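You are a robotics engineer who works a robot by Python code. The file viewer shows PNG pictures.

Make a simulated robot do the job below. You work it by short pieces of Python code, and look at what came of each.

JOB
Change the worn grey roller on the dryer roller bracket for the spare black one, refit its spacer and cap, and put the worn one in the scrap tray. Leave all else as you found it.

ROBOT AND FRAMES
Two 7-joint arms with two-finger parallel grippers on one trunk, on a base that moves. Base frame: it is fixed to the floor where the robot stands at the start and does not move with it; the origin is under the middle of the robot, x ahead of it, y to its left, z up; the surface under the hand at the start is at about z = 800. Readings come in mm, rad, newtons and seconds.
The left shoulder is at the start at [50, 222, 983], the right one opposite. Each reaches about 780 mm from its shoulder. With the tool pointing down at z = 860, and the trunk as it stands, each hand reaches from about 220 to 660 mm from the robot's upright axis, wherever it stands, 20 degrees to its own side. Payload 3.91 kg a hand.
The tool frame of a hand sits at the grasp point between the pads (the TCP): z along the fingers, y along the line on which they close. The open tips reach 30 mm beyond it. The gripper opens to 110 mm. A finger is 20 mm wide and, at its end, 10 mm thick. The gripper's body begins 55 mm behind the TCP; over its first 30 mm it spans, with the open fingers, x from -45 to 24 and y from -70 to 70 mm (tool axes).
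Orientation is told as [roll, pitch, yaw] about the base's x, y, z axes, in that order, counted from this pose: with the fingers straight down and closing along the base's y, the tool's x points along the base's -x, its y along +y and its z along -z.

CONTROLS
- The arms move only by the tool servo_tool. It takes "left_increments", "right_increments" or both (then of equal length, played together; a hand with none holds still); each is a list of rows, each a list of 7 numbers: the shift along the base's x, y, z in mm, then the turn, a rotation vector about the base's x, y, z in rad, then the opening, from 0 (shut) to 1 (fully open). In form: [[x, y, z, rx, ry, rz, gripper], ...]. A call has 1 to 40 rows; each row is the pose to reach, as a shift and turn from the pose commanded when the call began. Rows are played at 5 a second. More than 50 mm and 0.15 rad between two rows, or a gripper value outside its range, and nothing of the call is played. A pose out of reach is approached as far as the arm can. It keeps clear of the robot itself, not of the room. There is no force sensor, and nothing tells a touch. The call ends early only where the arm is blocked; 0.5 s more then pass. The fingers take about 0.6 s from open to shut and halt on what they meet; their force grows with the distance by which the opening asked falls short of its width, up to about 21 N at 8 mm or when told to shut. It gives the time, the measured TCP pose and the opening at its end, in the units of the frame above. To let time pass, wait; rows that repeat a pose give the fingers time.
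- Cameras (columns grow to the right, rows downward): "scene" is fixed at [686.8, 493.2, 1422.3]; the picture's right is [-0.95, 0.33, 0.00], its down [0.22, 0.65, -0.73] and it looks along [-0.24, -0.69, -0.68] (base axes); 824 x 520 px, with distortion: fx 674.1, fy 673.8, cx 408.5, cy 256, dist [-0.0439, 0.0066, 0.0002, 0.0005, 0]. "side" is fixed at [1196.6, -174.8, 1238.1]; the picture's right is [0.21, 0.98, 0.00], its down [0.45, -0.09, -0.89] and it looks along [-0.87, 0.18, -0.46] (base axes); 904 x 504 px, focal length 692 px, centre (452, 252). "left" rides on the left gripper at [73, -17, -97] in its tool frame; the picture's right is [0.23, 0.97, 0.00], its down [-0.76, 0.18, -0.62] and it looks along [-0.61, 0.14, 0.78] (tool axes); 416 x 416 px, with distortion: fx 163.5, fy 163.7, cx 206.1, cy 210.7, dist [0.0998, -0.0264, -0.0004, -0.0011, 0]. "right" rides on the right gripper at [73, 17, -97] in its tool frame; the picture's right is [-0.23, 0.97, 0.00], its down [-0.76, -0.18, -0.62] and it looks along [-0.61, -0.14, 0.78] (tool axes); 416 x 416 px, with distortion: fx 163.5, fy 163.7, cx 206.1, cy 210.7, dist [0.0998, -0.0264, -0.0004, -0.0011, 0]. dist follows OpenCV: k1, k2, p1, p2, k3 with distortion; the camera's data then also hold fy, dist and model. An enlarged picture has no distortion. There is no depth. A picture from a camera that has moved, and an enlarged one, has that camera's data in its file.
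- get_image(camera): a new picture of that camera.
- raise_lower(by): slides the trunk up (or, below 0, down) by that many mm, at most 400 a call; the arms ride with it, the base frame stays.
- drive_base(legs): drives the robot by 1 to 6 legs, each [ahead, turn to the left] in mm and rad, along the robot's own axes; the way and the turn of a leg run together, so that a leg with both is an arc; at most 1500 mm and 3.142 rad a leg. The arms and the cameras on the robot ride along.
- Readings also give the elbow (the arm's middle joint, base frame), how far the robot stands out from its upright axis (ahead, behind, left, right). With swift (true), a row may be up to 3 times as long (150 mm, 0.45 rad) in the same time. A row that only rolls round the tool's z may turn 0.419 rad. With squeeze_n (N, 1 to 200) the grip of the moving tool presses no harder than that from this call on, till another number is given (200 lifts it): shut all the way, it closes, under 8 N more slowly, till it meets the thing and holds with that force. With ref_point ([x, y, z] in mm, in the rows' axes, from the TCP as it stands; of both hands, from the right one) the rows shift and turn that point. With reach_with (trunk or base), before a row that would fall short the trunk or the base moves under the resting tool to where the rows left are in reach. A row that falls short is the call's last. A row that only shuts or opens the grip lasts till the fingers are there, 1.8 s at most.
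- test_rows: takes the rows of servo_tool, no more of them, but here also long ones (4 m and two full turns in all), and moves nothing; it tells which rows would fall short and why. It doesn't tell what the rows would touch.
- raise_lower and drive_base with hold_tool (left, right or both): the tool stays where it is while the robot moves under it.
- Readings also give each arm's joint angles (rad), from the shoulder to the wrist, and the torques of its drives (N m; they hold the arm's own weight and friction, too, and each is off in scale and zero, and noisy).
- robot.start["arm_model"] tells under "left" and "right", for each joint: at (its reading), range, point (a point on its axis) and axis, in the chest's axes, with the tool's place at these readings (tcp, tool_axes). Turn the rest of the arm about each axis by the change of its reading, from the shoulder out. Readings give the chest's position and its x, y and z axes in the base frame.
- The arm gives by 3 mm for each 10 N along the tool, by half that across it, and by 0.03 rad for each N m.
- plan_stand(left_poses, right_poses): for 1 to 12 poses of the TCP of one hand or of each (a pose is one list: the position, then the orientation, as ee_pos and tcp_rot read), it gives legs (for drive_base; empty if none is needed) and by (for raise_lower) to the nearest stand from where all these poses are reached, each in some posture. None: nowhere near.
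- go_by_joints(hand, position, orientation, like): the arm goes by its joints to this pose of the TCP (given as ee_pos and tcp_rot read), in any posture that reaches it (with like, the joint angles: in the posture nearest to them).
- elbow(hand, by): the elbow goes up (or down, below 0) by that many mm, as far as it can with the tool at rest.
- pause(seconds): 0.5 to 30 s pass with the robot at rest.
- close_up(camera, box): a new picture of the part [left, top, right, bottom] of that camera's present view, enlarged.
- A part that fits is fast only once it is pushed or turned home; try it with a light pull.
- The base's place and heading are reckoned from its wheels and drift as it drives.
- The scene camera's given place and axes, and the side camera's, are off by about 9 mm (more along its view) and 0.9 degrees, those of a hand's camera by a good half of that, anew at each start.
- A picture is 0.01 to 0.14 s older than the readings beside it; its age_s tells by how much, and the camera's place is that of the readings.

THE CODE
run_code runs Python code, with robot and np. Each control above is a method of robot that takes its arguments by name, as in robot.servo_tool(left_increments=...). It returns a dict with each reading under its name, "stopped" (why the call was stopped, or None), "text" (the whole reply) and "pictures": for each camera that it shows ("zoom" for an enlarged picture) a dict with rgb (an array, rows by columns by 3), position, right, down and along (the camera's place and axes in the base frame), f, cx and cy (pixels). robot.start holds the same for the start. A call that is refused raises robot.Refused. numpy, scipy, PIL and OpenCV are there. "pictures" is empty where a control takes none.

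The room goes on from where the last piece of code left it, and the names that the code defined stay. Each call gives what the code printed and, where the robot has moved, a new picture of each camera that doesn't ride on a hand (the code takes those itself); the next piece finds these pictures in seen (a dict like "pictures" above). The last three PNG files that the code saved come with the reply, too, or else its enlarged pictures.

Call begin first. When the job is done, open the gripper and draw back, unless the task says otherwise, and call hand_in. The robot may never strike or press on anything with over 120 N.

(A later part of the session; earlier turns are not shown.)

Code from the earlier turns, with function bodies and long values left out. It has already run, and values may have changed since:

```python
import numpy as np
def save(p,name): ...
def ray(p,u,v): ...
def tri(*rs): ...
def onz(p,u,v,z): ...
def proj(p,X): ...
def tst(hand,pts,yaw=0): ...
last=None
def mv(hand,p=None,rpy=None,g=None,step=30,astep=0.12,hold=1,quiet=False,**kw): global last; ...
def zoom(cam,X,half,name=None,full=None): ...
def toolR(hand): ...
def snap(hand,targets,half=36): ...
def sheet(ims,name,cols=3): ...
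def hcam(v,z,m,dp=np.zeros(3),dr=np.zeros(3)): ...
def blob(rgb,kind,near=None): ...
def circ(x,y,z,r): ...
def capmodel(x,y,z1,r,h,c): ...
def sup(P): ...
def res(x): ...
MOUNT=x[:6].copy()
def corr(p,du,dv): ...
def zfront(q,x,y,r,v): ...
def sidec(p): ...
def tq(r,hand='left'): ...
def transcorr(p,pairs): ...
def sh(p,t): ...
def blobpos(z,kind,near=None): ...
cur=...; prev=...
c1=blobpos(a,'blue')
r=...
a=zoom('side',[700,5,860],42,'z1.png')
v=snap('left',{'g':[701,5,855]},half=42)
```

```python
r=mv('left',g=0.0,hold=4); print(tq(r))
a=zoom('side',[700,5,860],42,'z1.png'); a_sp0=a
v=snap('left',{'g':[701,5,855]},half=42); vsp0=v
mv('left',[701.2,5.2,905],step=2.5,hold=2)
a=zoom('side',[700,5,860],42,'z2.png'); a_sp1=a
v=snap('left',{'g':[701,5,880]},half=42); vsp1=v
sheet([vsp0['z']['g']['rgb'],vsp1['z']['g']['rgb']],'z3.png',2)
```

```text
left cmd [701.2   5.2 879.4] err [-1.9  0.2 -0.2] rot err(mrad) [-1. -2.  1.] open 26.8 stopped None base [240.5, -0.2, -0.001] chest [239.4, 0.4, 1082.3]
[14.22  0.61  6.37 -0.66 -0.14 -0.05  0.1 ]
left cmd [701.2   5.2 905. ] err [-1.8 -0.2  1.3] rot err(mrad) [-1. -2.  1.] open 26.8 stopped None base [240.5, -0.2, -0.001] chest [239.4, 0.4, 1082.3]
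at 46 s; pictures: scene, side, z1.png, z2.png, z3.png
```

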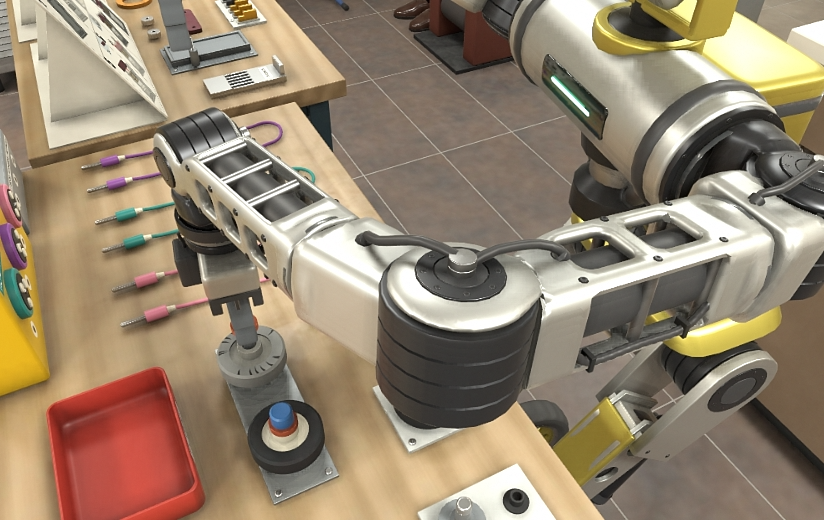

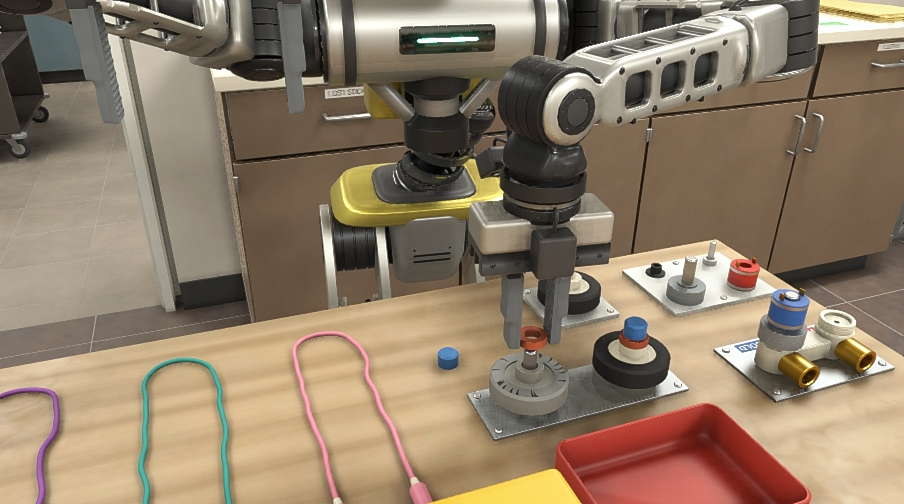

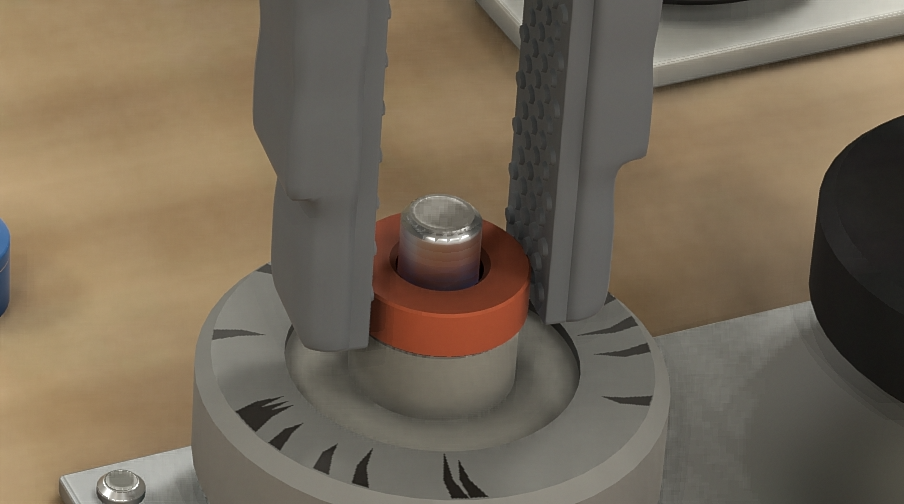

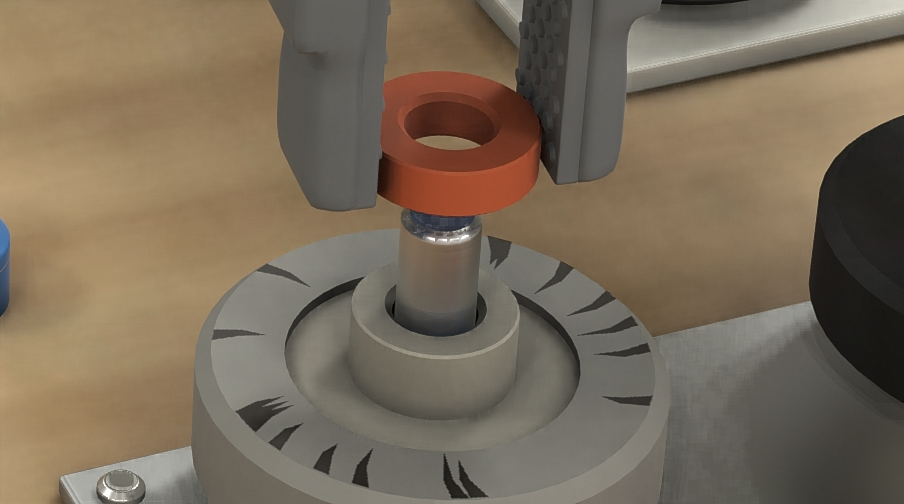

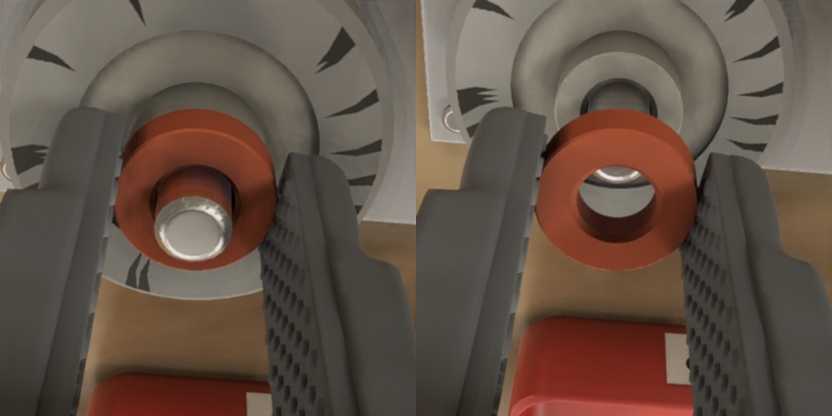

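```python
mv('left',[701.2,5.2,915],step=10,hold=0)
mv('left',[555,-45,915],step=25)
mv('left',[555,-45,842],step=15)
for zz in [834,832.5,831.5,830.5,829.7]:
    r=mv('left',[555,-45,zz],step=3,hold=2); print(tq(r))
    a=zoom('side',[555,-45,810],42,'z1.png')
    cur=blobpos(a,'orange');print(zz,cur)
    if zz<832 and cur[1]-prev[1]<1.2: break
    prev=cur
```

```text
left cmd [701.2   5.2 915. ] err [-2.   0.8  0.5] rot err(mrad) [-1. -2.  1.] open 26.8 stopped None base [240.5, -0.2, -0.001] chest [238.7, 0.6, 1082.6]
left cmd [555. -45. 915.] err [-2.2  0.   0.9] rot err(mrad) [-1. -0.  1.] open 26.8 stopped None base [240.5, -0.2, -0.001] chest [238.7, 0.7, 1082.9]
left cmd [555. -45. 842.] err [-3.7 -0.7  0. ] rot err(mrad) [-1. -2.  1.] open 26.8 stopped None base [240.5, -0.2, -0.001] chest [238.6, 0.7, 1083.0]
left cmd [555. -45. 834.] err [-2.8  0.1 -1.4] rot err(mrad) [-1. -2.  1.] open 26.8 stopped None base [240.5, -0.2, -0.001] chest [238.6, 0.7, 1082.9]
[11.49  0.42  6.41 -0.1  -0.14 -0.08  0.11]
834 [371.   196.33 507.67 310.33]
left cmd [555.  -45.  832.5] err [-2.7  0.   0.9] rot err(mrad) [-1. -2.  1.] open 26.8 stopped None base [240.5, -0.2, -0.001] chest [238.6, 0.7, 1082.9]
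[11.5   0.37  6.38 -0.11 -0.14 -0.07  0.1 ]
832.5 [370.67 201.33 507.67 314.33]
left cmd [555.  -45.  831.5] err [-1.7  0.5  0.7] rot err(mrad) [-1. -2.  1.] open 26.8 stopped None base [240.5, -0.2, -0.001] chest [238.6, 0.7, 1082.9]
[11.52  0.47  6.4  -0.12 -0.15 -0.06  0.1 ]
831.5 [371.   206.   507.33 319.33]
left cmd [555.  -45.  830.5] err [-3.  -0.6 -0.9] rot err(mrad) [-1. -2.  1.] open 26.8 stopped None base [240.5, -0.2, -0.001] chest [238.6, 0.7, 1082.9]
[11.56  0.4   6.39 -0.01 -0.14 -0.05  0.1 ]
830.5 [371.   210.67 507.33 324.  ]
left cmd [555.  -45.  829.7] err [-2.5 -0.4  0.4] rot err(mrad) [-1. -2.  1.] open 26.8 stopped None base [240.5, -0.2, -0.001] chest [238.5, 0.7, 1083.0]
[11.38  0.21  5.87  0.02 -0.22 -0.08  0.12]
829.7 [370.   215.33 507.33 329.  ]
at 54 s; pictures: scene, side, z1.png
```

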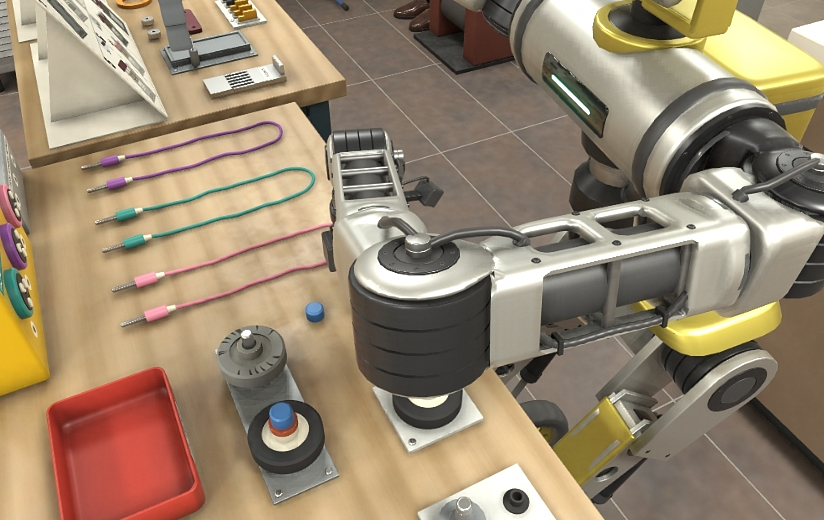

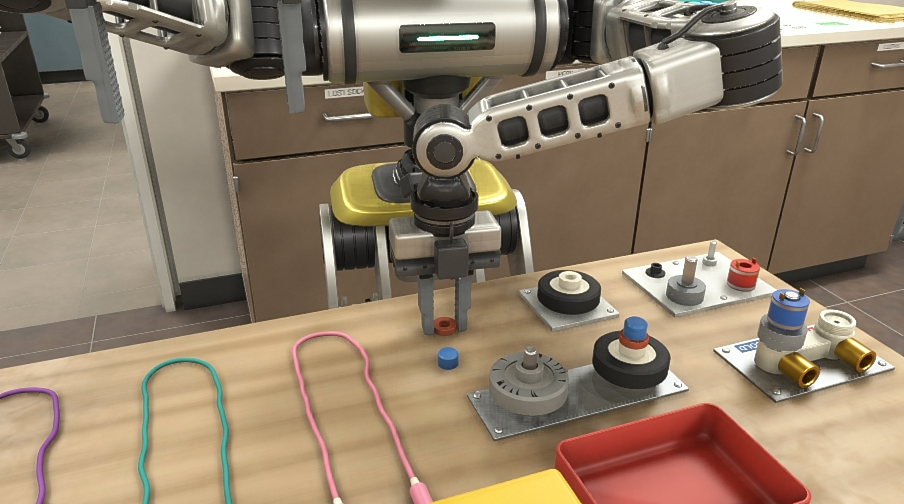

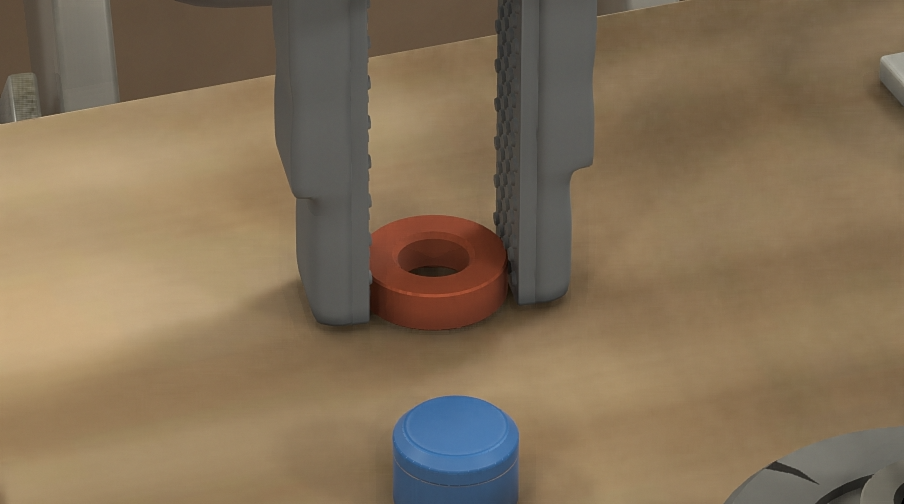

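```python
r=mv('left',g=0.38,hold=3)
a=zoom('side',[555,-45,810],42,'z1.png');print(blobpos(a,'orange'))
SP_PARK=[555,-45,829.9]
mv('left',[555,-45,915],step=20)
mv('left',[540,106,915],step=25,g=0.9,hold=3)
v=snap('left',{'s':[540,106,830]},half=50); save(v['z']['s'],'z2.png'); vs0=v
a=zoom('side',[540,106,825],42,'z3.png')
```

```text
left cmd [555.  -45.  829.7] err [-2.5 -0.5  0.4] rot err(mrad) [-1. -2.  1.] open 41.8 stopped None base [240.5, -0.2, -0.001] chest [238.6, 0.7, 1082.9]
[359.33 215.33 506.67 329.  ]
left cmd [555. -45. 915.] err [-2.3 -0.6  0.9] rot err(mrad) [-1. -2.  1.] open 41.8 stopped None base [240.5, -0.2, -0.001] chest [238.5, 0.7, 1082.9]
left cmd [540. 106. 915.] err [-2.4  0.5  1.2] rot err(mrad) [ 1. -2. -1.] open 98.7 stopped None base [240.5, -0.2, -0.001] chest [238.7, -0.3, 1083.8]
at 58 s; pictures: scene, side, z1.png, z2.png, z3.png
```

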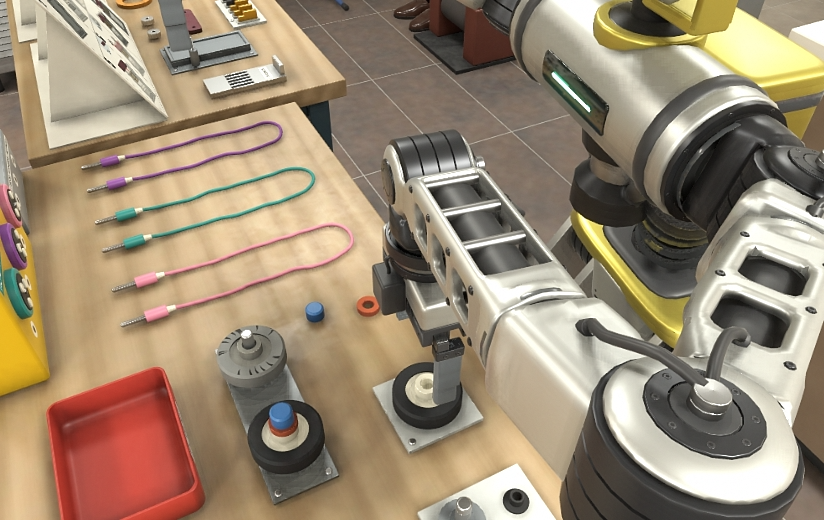

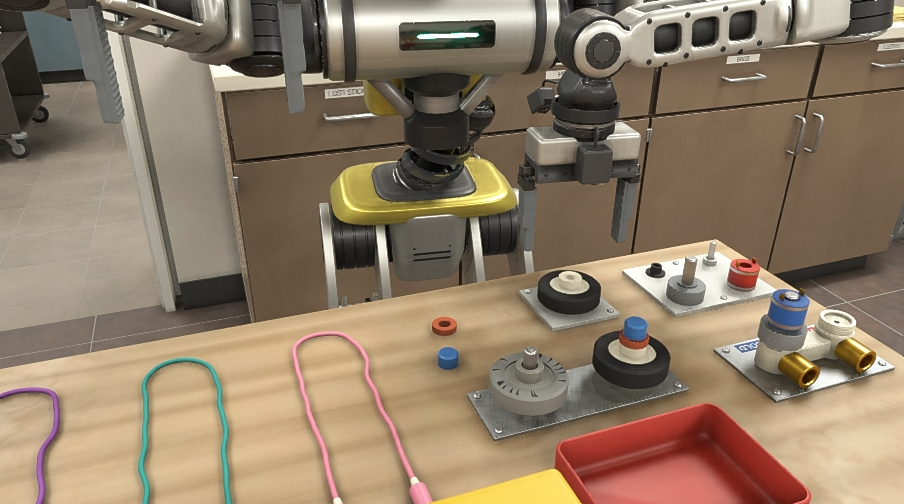

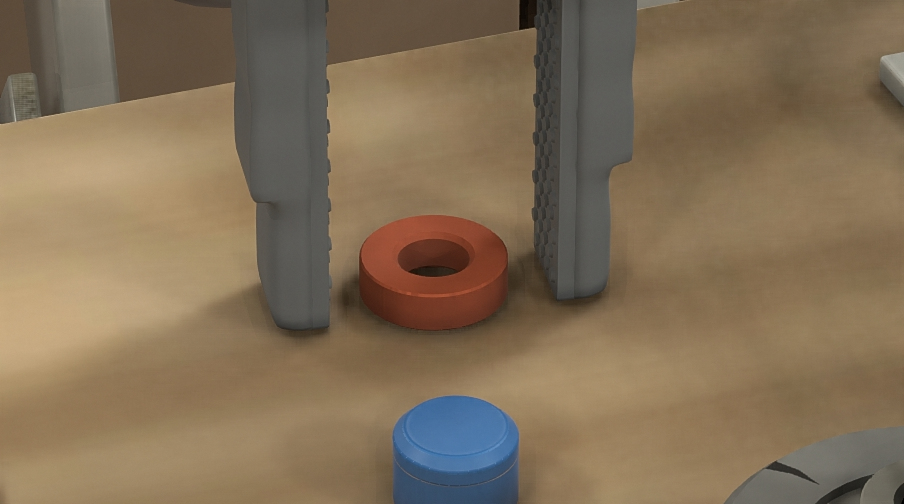

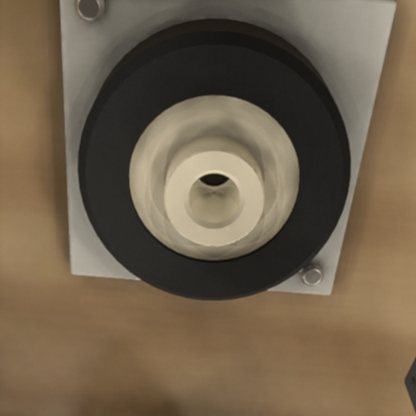

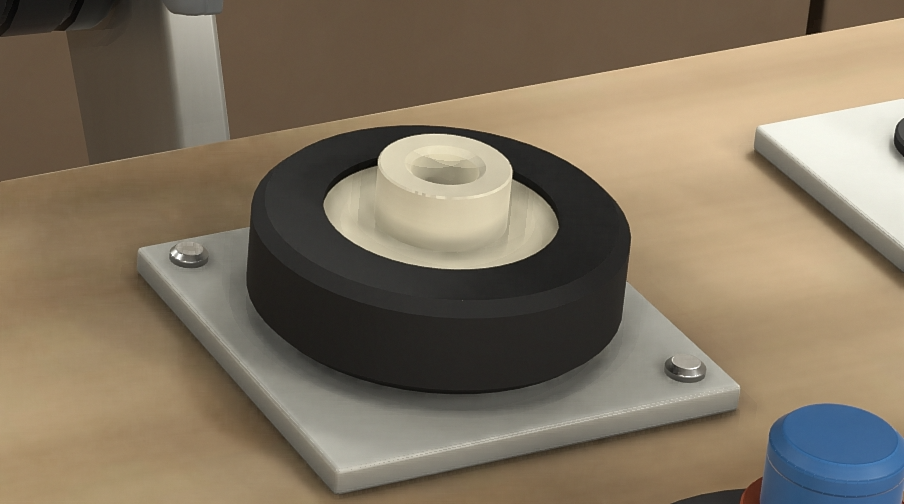

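```python
mv('left',[540,106,950],step=20,hold=0)
mv('left',[835,75,950],step=30,g=0.8,hold=3)
v=snap('left',{'t':[840,75,820]},half=100); save(v['z']['t'],'z1.png'); vt0=v
a=zoom('scene',[840,75,820],110,'z2.png'); at0=a
```

```text
left cmd [540. 106. 950.] err [-2.   0.1  1.5] rot err(mrad) [ 1. -2.  1.] open 98.7 stopped None base [240.5, -0.2, -0.001] chest [238.7, -0.3, 1083.8]
left cmd [835.  75. 950.] err [-0.3 -0.9 -2.2] rot err(mrad) [ 1. -0. -1.] open 87.7 stopped None base [240.5, -0.2, -0.001] chest [239.8, -1.5, 1081.5]
at 62 s; pictures: scene, side, z1.png, z2.png
```

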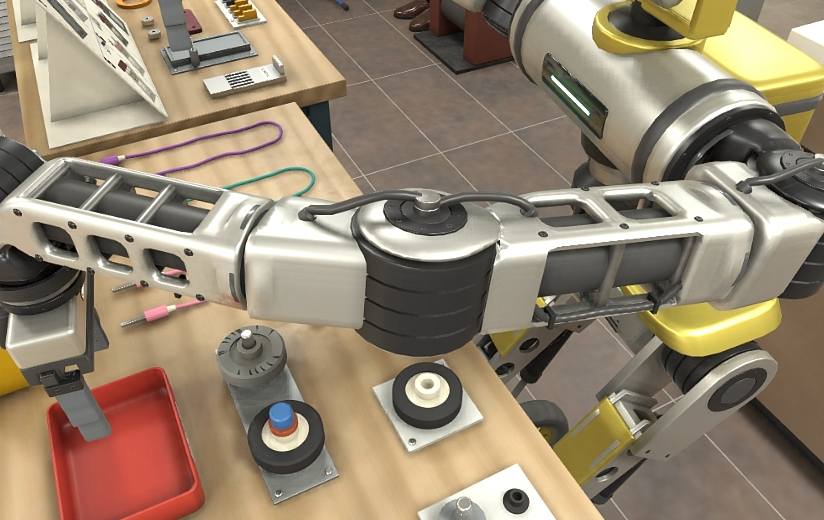

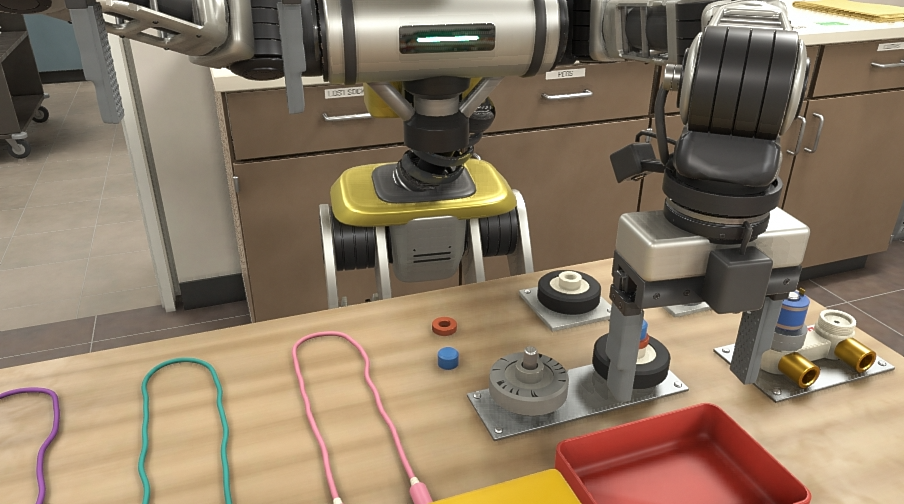

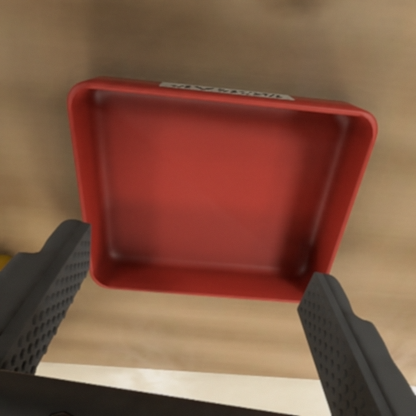

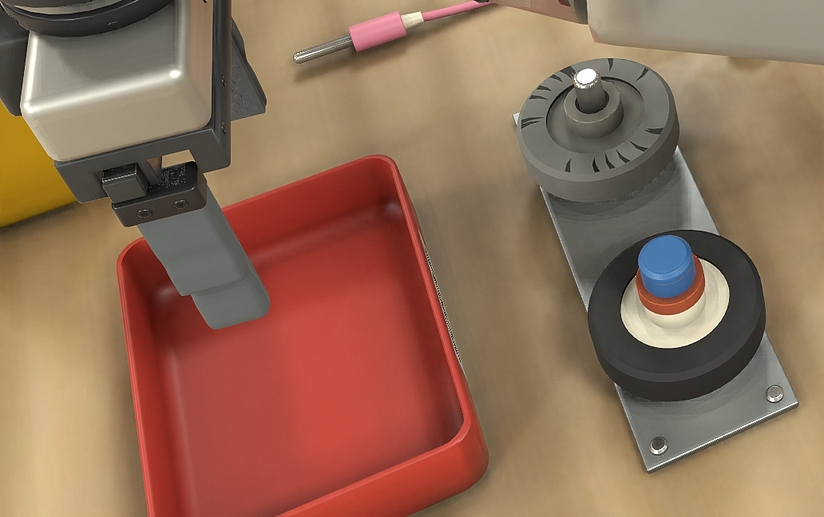

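```python
q=hcam(vt0,vt0['z']['t'],MOUNT)
rim=np.array([onz(q,*uv,838) for uv in [(68,85),(380,117),(328,303),(91,287)]]);print(rim,rim.mean(0))
fl=np.array([onz(q,*uv,803) for uv in [(100,97),(345,122),(305,276),(110,262)]]);print(fl,fl.mean(0))
st=last
tst('left',[[840,78,838],[835,78,838],[835,78,900]],yaw=0.15)
mv('left',[701.2,5.2,930],step=30,g=0.8,hold=1)
mv('left',[701.2,5.2,885],step=15,hold=2)
v=snap('left',{'g':[701,5,838]},half=75); vg_hi=v
mv('left',[701.2,5.2,851],step=8,hold=3)
v=snap('left',{'g':[701,5,838]},half=75); vg_lo=v
sheet([vg_hi['z']['g']['rgb'],vg_lo['z']['g']['rgb']],'z1.png',2)
a=zoom('side',[700,15,840],60,'z2.png')
```

```text
[[797.12  -0.76 838.  ]
 [774.87 152.52 838.  ]
 [887.45 177.05 838.  ]
 [912.29  13.45 838.  ]] [842.93  85.57 838.  ]
[[804.2    6.43 803.  ]
 [783.57 149.29 803.  ]
 [888.52 168.18 803.  ]
 [911.1   18.67 803.  ]] [846.85  85.64 803.  ]
left [840, 78, 838] 0.15 every row is in reach
left [835, 78, 838] 0.15 every row is in reach
left [835, 78, 900] 0.15 every row is in reach
left cmd [701.2   5.2 930. ] err [-2.5  0.1  2. ] rot err(mrad) [ 1. -6.  2.] open 87.7 stopped None base [240.5, -0.2, -0.001] chest [238.1, 0.2, 1084.6]
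left cmd [701.2   5.2 885. ] err [-2.5  0.   0.1] rot err(mrad) [-1. -1.  3.] open 87.7 stopped None base [240.5, -0.2, -0.001] chest [238.1, 0.3, 1084.6]
left cmd [701.2   5.2 851. ] err [-2.6 -0.7 -0.7] rot err(mrad) [-1. -1.  1.] open 87.7 stopped None base [240.5, -0.2, -0.001] chest [238.2, 0.3, 1084.6]
at 66 s; pictures: scene, side, z1.png, z2.png
```

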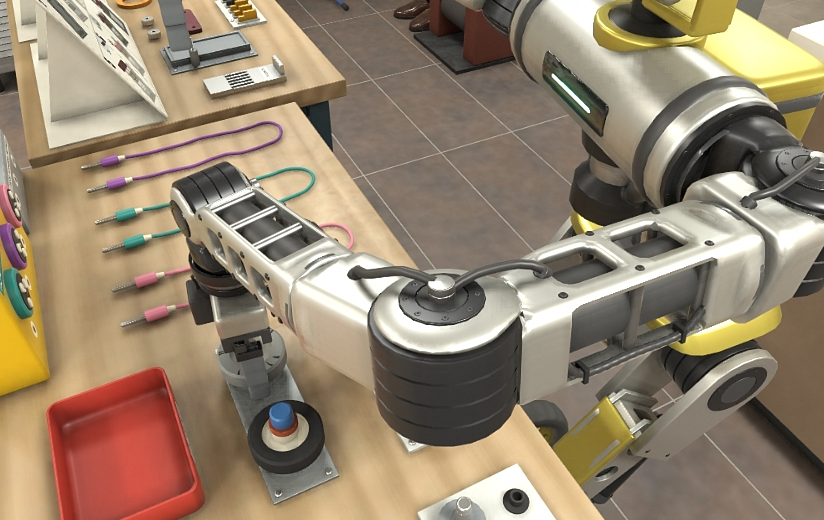

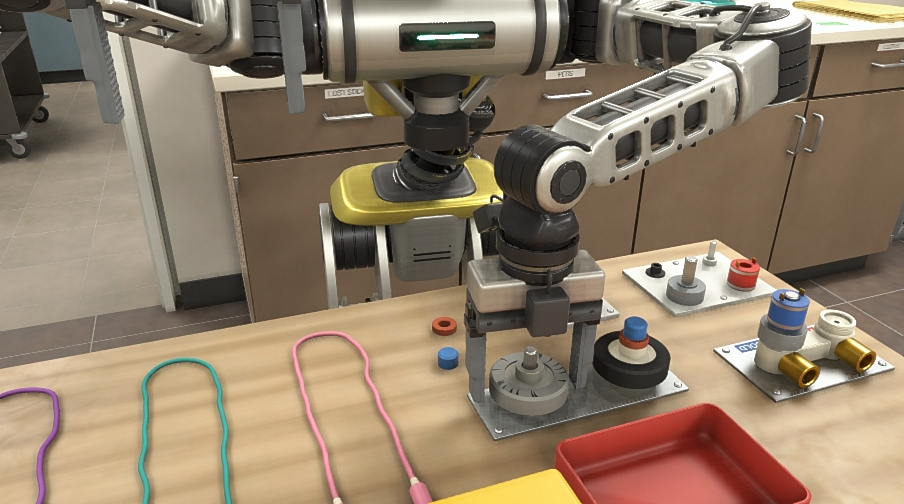

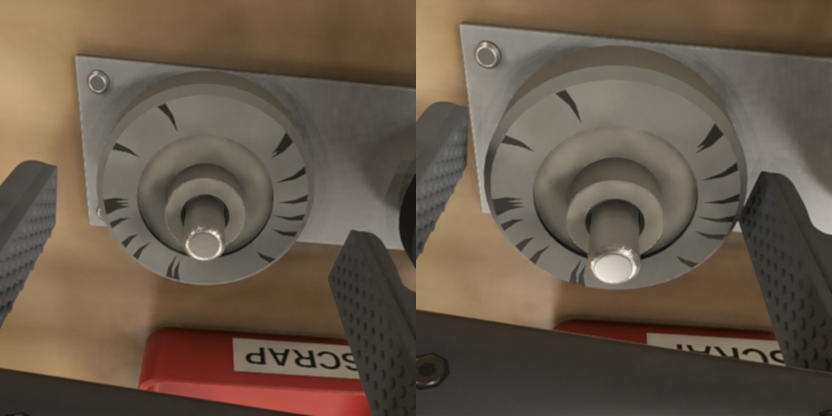

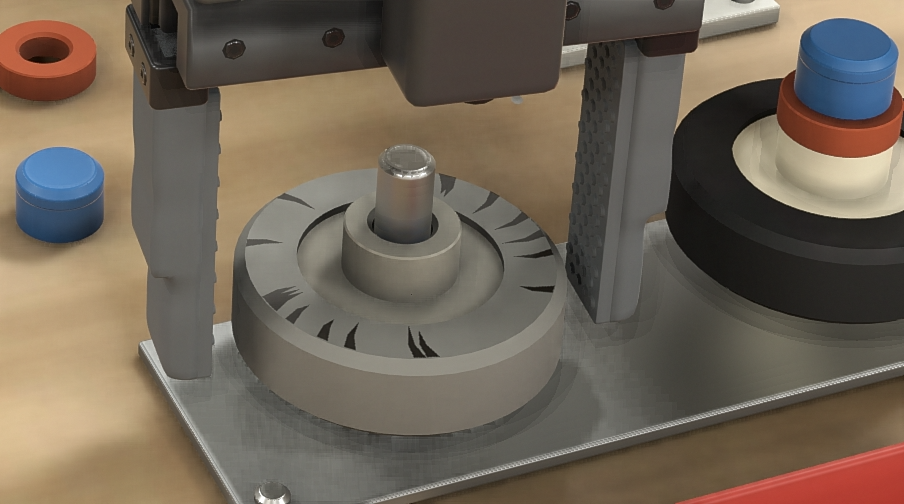

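```python
r=mv('left',g=0.0,hold=4); print(tq(r))
v=snap('left',{'g':[701,5,838]},half=75); vg_grip=v
r=mv('left',[701.2,5.2,860],step=2,hold=2); print(tq(r))
a=zoom('side',[700,15,850],60,'z1.png')
r=mv('left',[701.2,5.2,885],step=3,hold=1); print(tq(r))
r=mv('left',[701.2,5.2,912],step=3,hold=2); print(tq(r))
a=zoom('side',[700,15,865],60,'z2.png'); a_gup=a
v=snap('left',{'g':[701,5,838+61]},half=75); vg_up=v
sheet([vg_grip['z']['g']['rgb'],vg_up['z']['g']['rgb']],'z3.png',2)
```

```text
left cmd [701.2   5.2 851. ] err [-2.7 -0.5 -0.8] rot err(mrad) [ 1. -1.  3.] open 72.6 stopped None base [240.5, -0.2, -0.001] chest [238.2, 0.3, 1084.6]
[14.28  0.54  6.36 -0.51 -0.13 -0.08  0.1 ]
left cmd [701.2   5.2 860. ] err [-2.8  0.8  0.9] rot err(mrad) [-1. -1.  3.] open 72.6 stopped None base [240.5, -0.2, -0.001] chest [238.2, 0.3, 1084.6]
[14.34  0.52  6.68 -0.67 -0.17 -0.09  0.1 ]
left cmd [701.2   5.2 885. ] err [-2.8  0.2  0.1] rot err(mrad) [-1. -1.  1.] open 72.6 stopped None base [240.5, -0.2, -0.001] chest [238.3, 0.3, 1084.6]
[15.05  0.97  6.87 -0.89 -0.12  0.01  0.09]
left cmd [701.2   5.2 912. ] err [-1.6 -1.   0.8] rot err(mrad) [-1. -1.  3.] open 72.6 stopped None base [240.5, -0.2, -0.001] chest [238.2, 0.2, 1084.6]
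[15.09  1.45  6.91 -0.91 -0.1   0.08  0.05]
at 74 s; pictures: scene, side, z1.png, z2.png, z3.png
```

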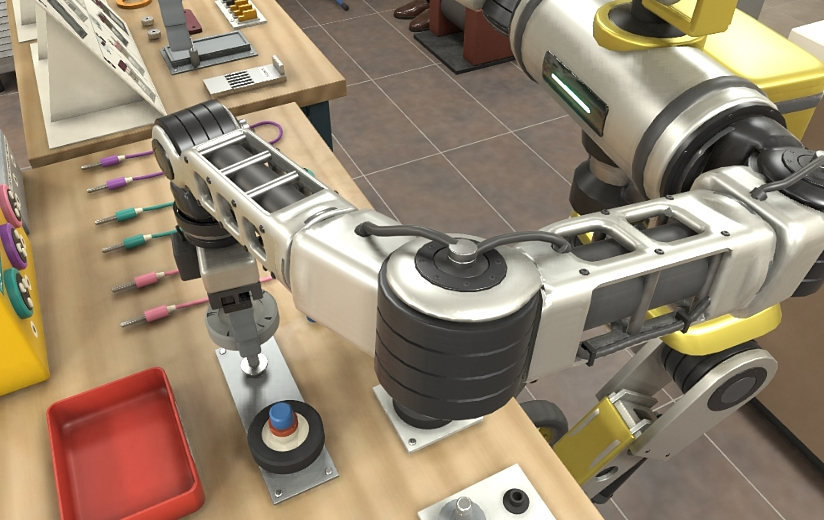

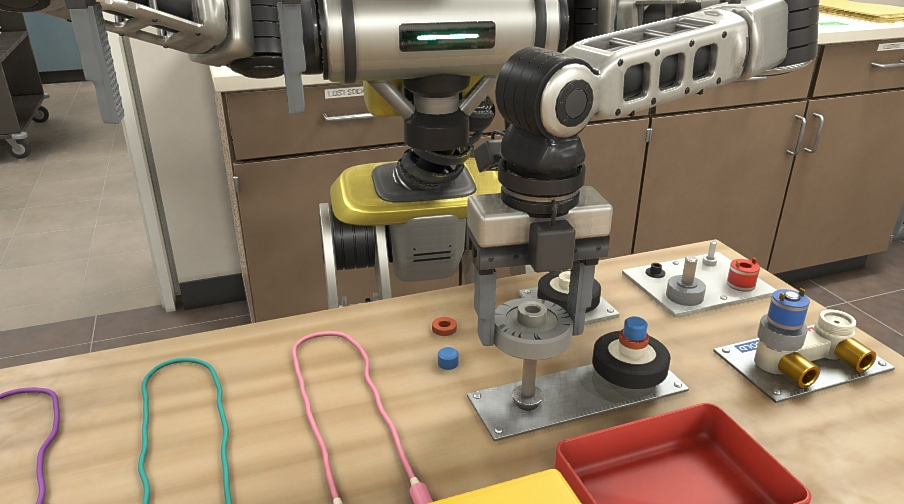

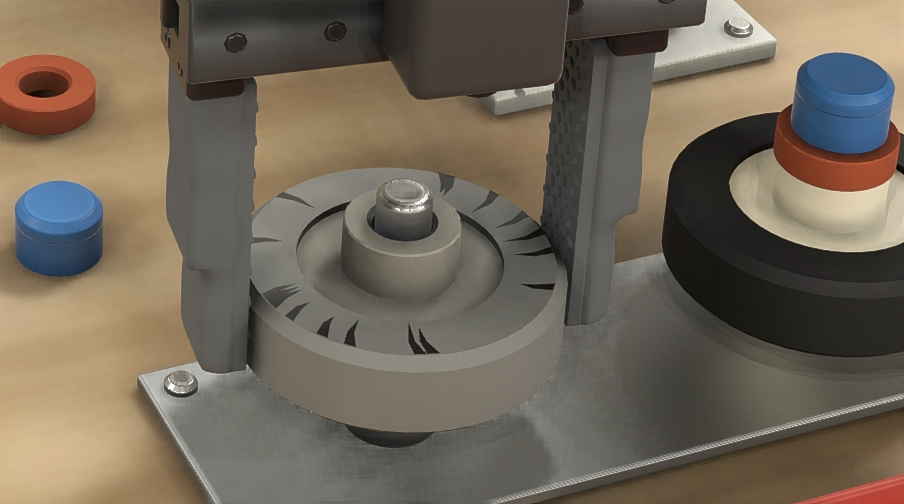

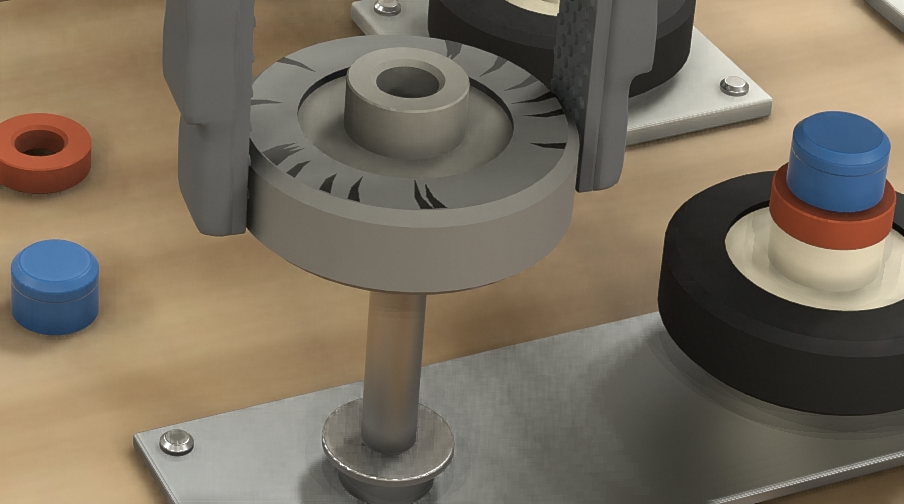

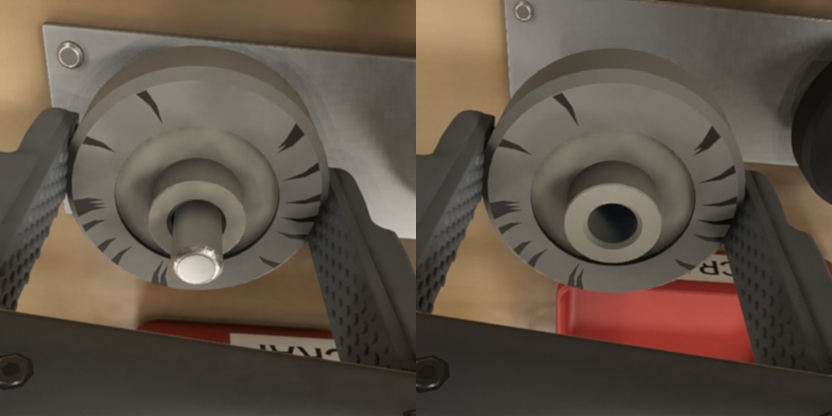

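```python
mv('left',[701.2,5.2,930],step=10,hold=1)
a=zoom('side',[700,5,845],50,'z1.png'); a_shaft=a
mv('left',[838,83,930],[0,0,0.15],step=20,hold=1)
r=mv('left',[838,83,880],step=15,hold=1)
r=mv('left',[838,83,848],step=8,hold=2); print(tq(r))
a=zoom('scene',[840,80,830],100,'z2.png')
v=snap('left',{'g':[838,83,830]},half=110); save(v['z']['g'],'z3.png')
```

```text
left cmd [701.2   5.2 930. ] err [-1.9 -0.3  0.7] rot err(mrad) [-1.  1.  3.] open 72.6 stopped None base [240.5, -0.2, -0.001] chest [238.2, 0.3, 1084.6]
left cmd [838.  83. 930.] err [-2.3 -0.1 -0.3] rot err(mrad) [-3. -2. -1.] open 72.6 stopped None base [240.5, -0.2, -0.001] chest [238.2, 0.4, 1084.6]
left cmd [838.  83. 880.] err [-1.8  1.4 -0.4] rot err(mrad) [-3. -2. -1.] open 72.6 stopped None base [240.5, -0.2, -0.001] chest [238.2, 0.3, 1084.6]
left cmd [838.  83. 848.] err [-3.1  0.2  0.1] rot err(mrad) [-3. -2. -1.] open 72.6 stopped None base [240.5, -0.2, -0.001] chest [238.2, 0.3, 1084.6]
[17.5   0.49  4.38 -0.39 -0.13 -0.04  0.14]
at 79 s; pictures: scene, side, z1.png, z2.png, z3.png
```

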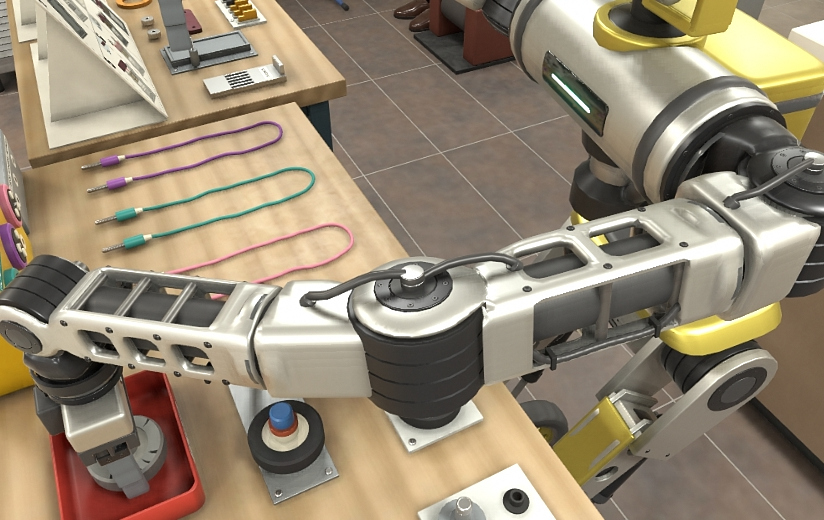

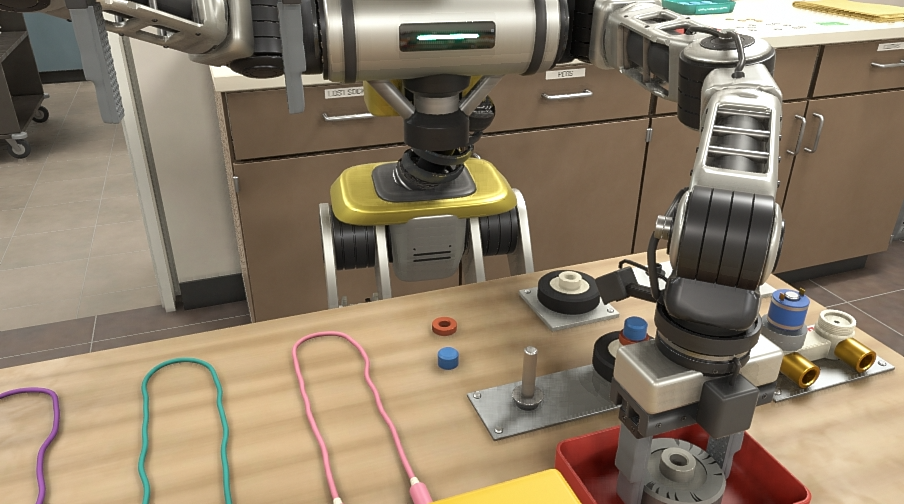

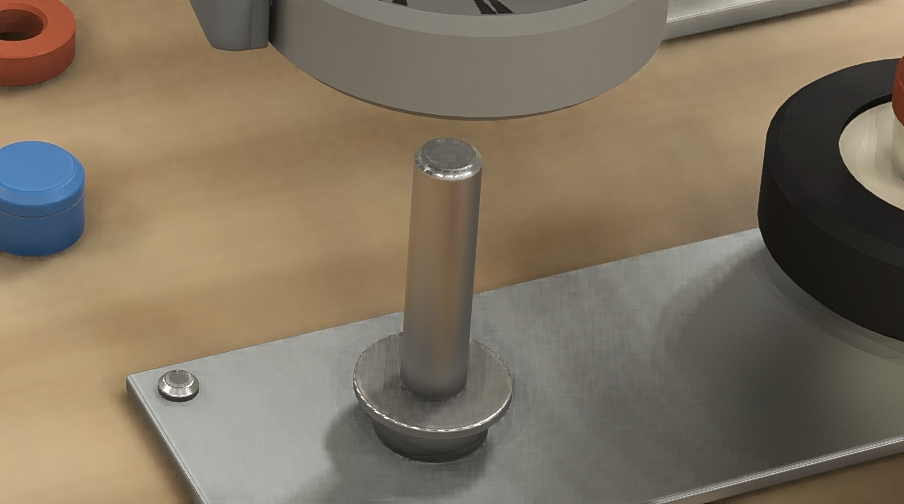

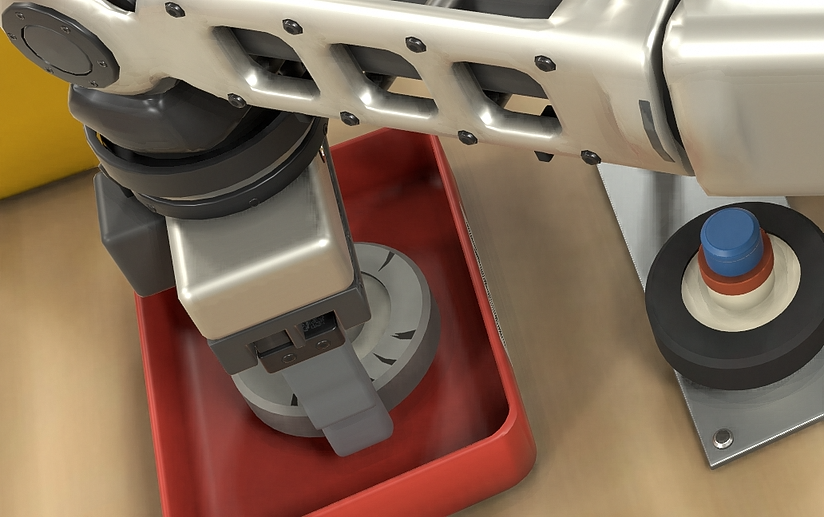

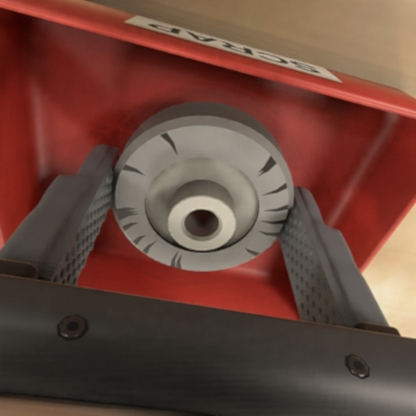

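```python
print('washer top z',zfront(sidec(a_shaft),701,5.2,15,430))
t0_=tq(r)[0]
for zz in [843,840,838.5,837,835.5,834,832.5]:
    r=mv('left',[838,83,zz],step=3,hold=2); print(tq(r))
    if tq(r)[0]<t0_-1.3: break
a=zoom('scene',[840,80,830],100,'z2.png')
```

```text
washer top z 814.1092939338755
left cmd [838.  83. 843.] err [-2.2  0.5 -0.6] rot err(mrad) [-3. -2.  1.] open 72.6 stopped None base [240.5, -0.2, -0.001] chest [238.3, 0.2, 1084.6]
[17.17 -0.12  4.48 -0.74 -0.12 -0.03  0.09]
left cmd [838.  83. 840.] err [-3.   0.2  0.2] rot err(mrad) [-3. -2. -1.] open 72.6 stopped None base [240.5, -0.2, -0.001] chest [238.2, 0.3, 1084.6]
[17.91  0.79  4.24 -0.57 -0.19 -0.12  0.11]
left cmd [838.   83.  838.5] err [-1.1 -0.2  1.7] rot err(mrad) [-3. -2. -1.] open 72.6 stopped None base [240.5, -0.2, -0.001] chest [238.1, 0.2, 1084.6]
[16.83 -0.29  4.06 -0.57 -0.17 -0.04  0.11]
left cmd [838.  83. 837.] err [-1.1 -0.3  3.2] rot err(mrad) [-2. -2. -1.] open 72.6 stopped None base [240.5, -0.2, -0.001] chest [237.9, 0.2, 1084.7]
[15.09 -0.16  3.47 -0.61 -0.14 -0.15  0.11]
at 82 s; pictures: scene, side, z2.png
```

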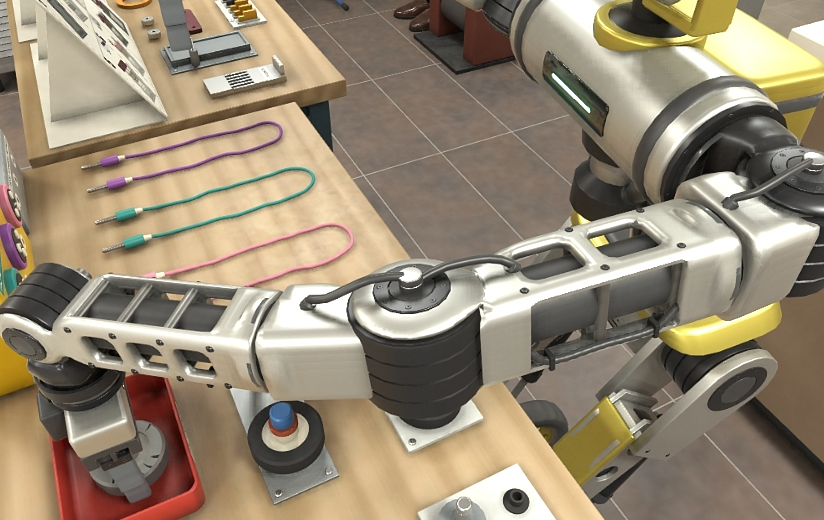

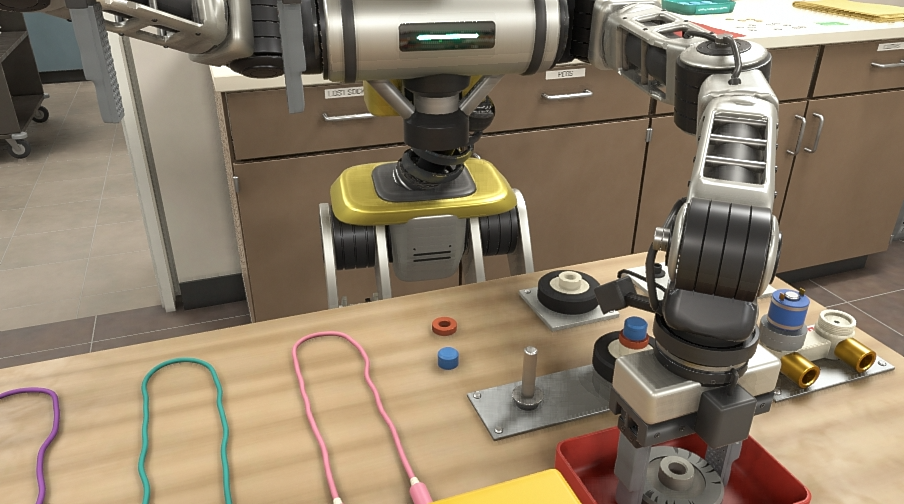

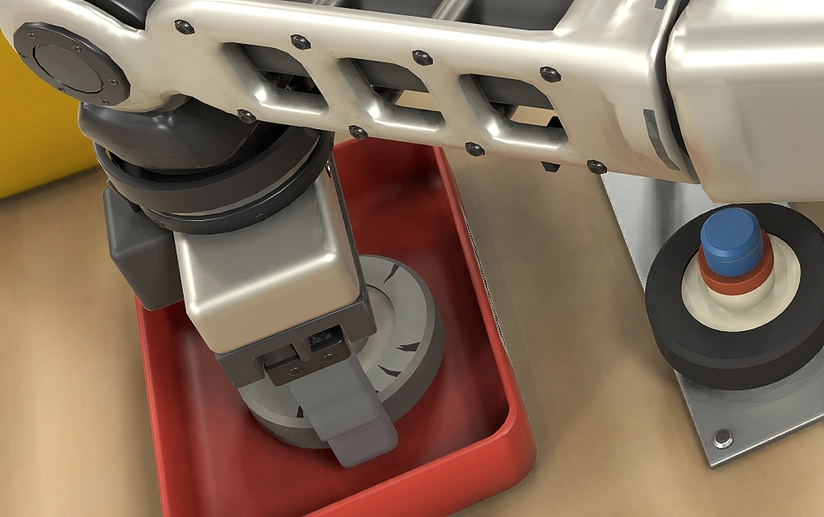

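```python
mv('left',[838,83,838.6],step=3,hold=0)
mv('left',g=0.8,hold=3)
mv('left',[838,83,935],step=15,hold=1)
v=snap('left',{'g':[838,83,830]},half=100); save(v['z']['g'],'z3.png')
mv('left',[541,106,935],[0,0,0],step=30,g=0.85,hold=1)
mv('left',[541,106,877],step=15,hold=3)
v=snap('left',{'g':[541,106,830]},half=75); vs_hi=v
sheet([vg_hi['z']['g']['rgb'],vs_hi['z']['g']['rgb']],'z1.png',2)
v=snap('left',{'g':[541,106,835]},half=40); save(v['z']['g'],'z2.png'); vs_hi2=v
for vv in [vg_hi,vs_hi,vs_hi2]: print({k:vv['z']['g'][k] for k in ['f','cx','cy']})
```

```text
left cmd [838.   83.  838.6] err [-1.1 -0.3  1.6] rot err(mrad) [-2. -2. -1.] open 72.6 stopped None base [240.5, -0.2, -0.001] chest [238.1, 0.2, 1084.6]
left cmd [838.   83.  838.6] err [-2.2  0.7 -0.3] rot err(mrad) [-2. -2. -1.] open 87.5 stopped None base [240.5, -0.2, -0.001] chest [238.2, 0.3, 1084.6]
left cmd [838.  83. 935.] err [-3.3  1.1  0.6] rot err(mrad) [-3. -2. -1.] open 87.5 stopped None base [240.5, -0.2, -0.001] chest [238.1, 0.2, 1084.6]
left cmd [541. 106. 935.] err [-1.2 -1.   1.7] rot err(mrad) [-2.  1.  4.] open 93.8 stopped None base [240.5, -0.2, -0.001] chest [239.7, 0.4, 1082.1]
left cmd [541. 106. 877.] err [-0.8 -0.6 -0.9] rot err(mrad) [-1.  3.  3.] open 93.8 stopped None base [240.5, -0.2, -0.001] chest [239.7, 0.5, 1082.1]
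{'f': 463.6, 'cx': 210.5, 'cy': 292.8}
{'f': 463.4, 'cx': 205.2, 'cy': 290.1}
{'f': 856.2, 'cx': 203.1, 'cy': 349.8}
at 90 s; pictures: scene, side, z3.png, z1.png, z2.png
```

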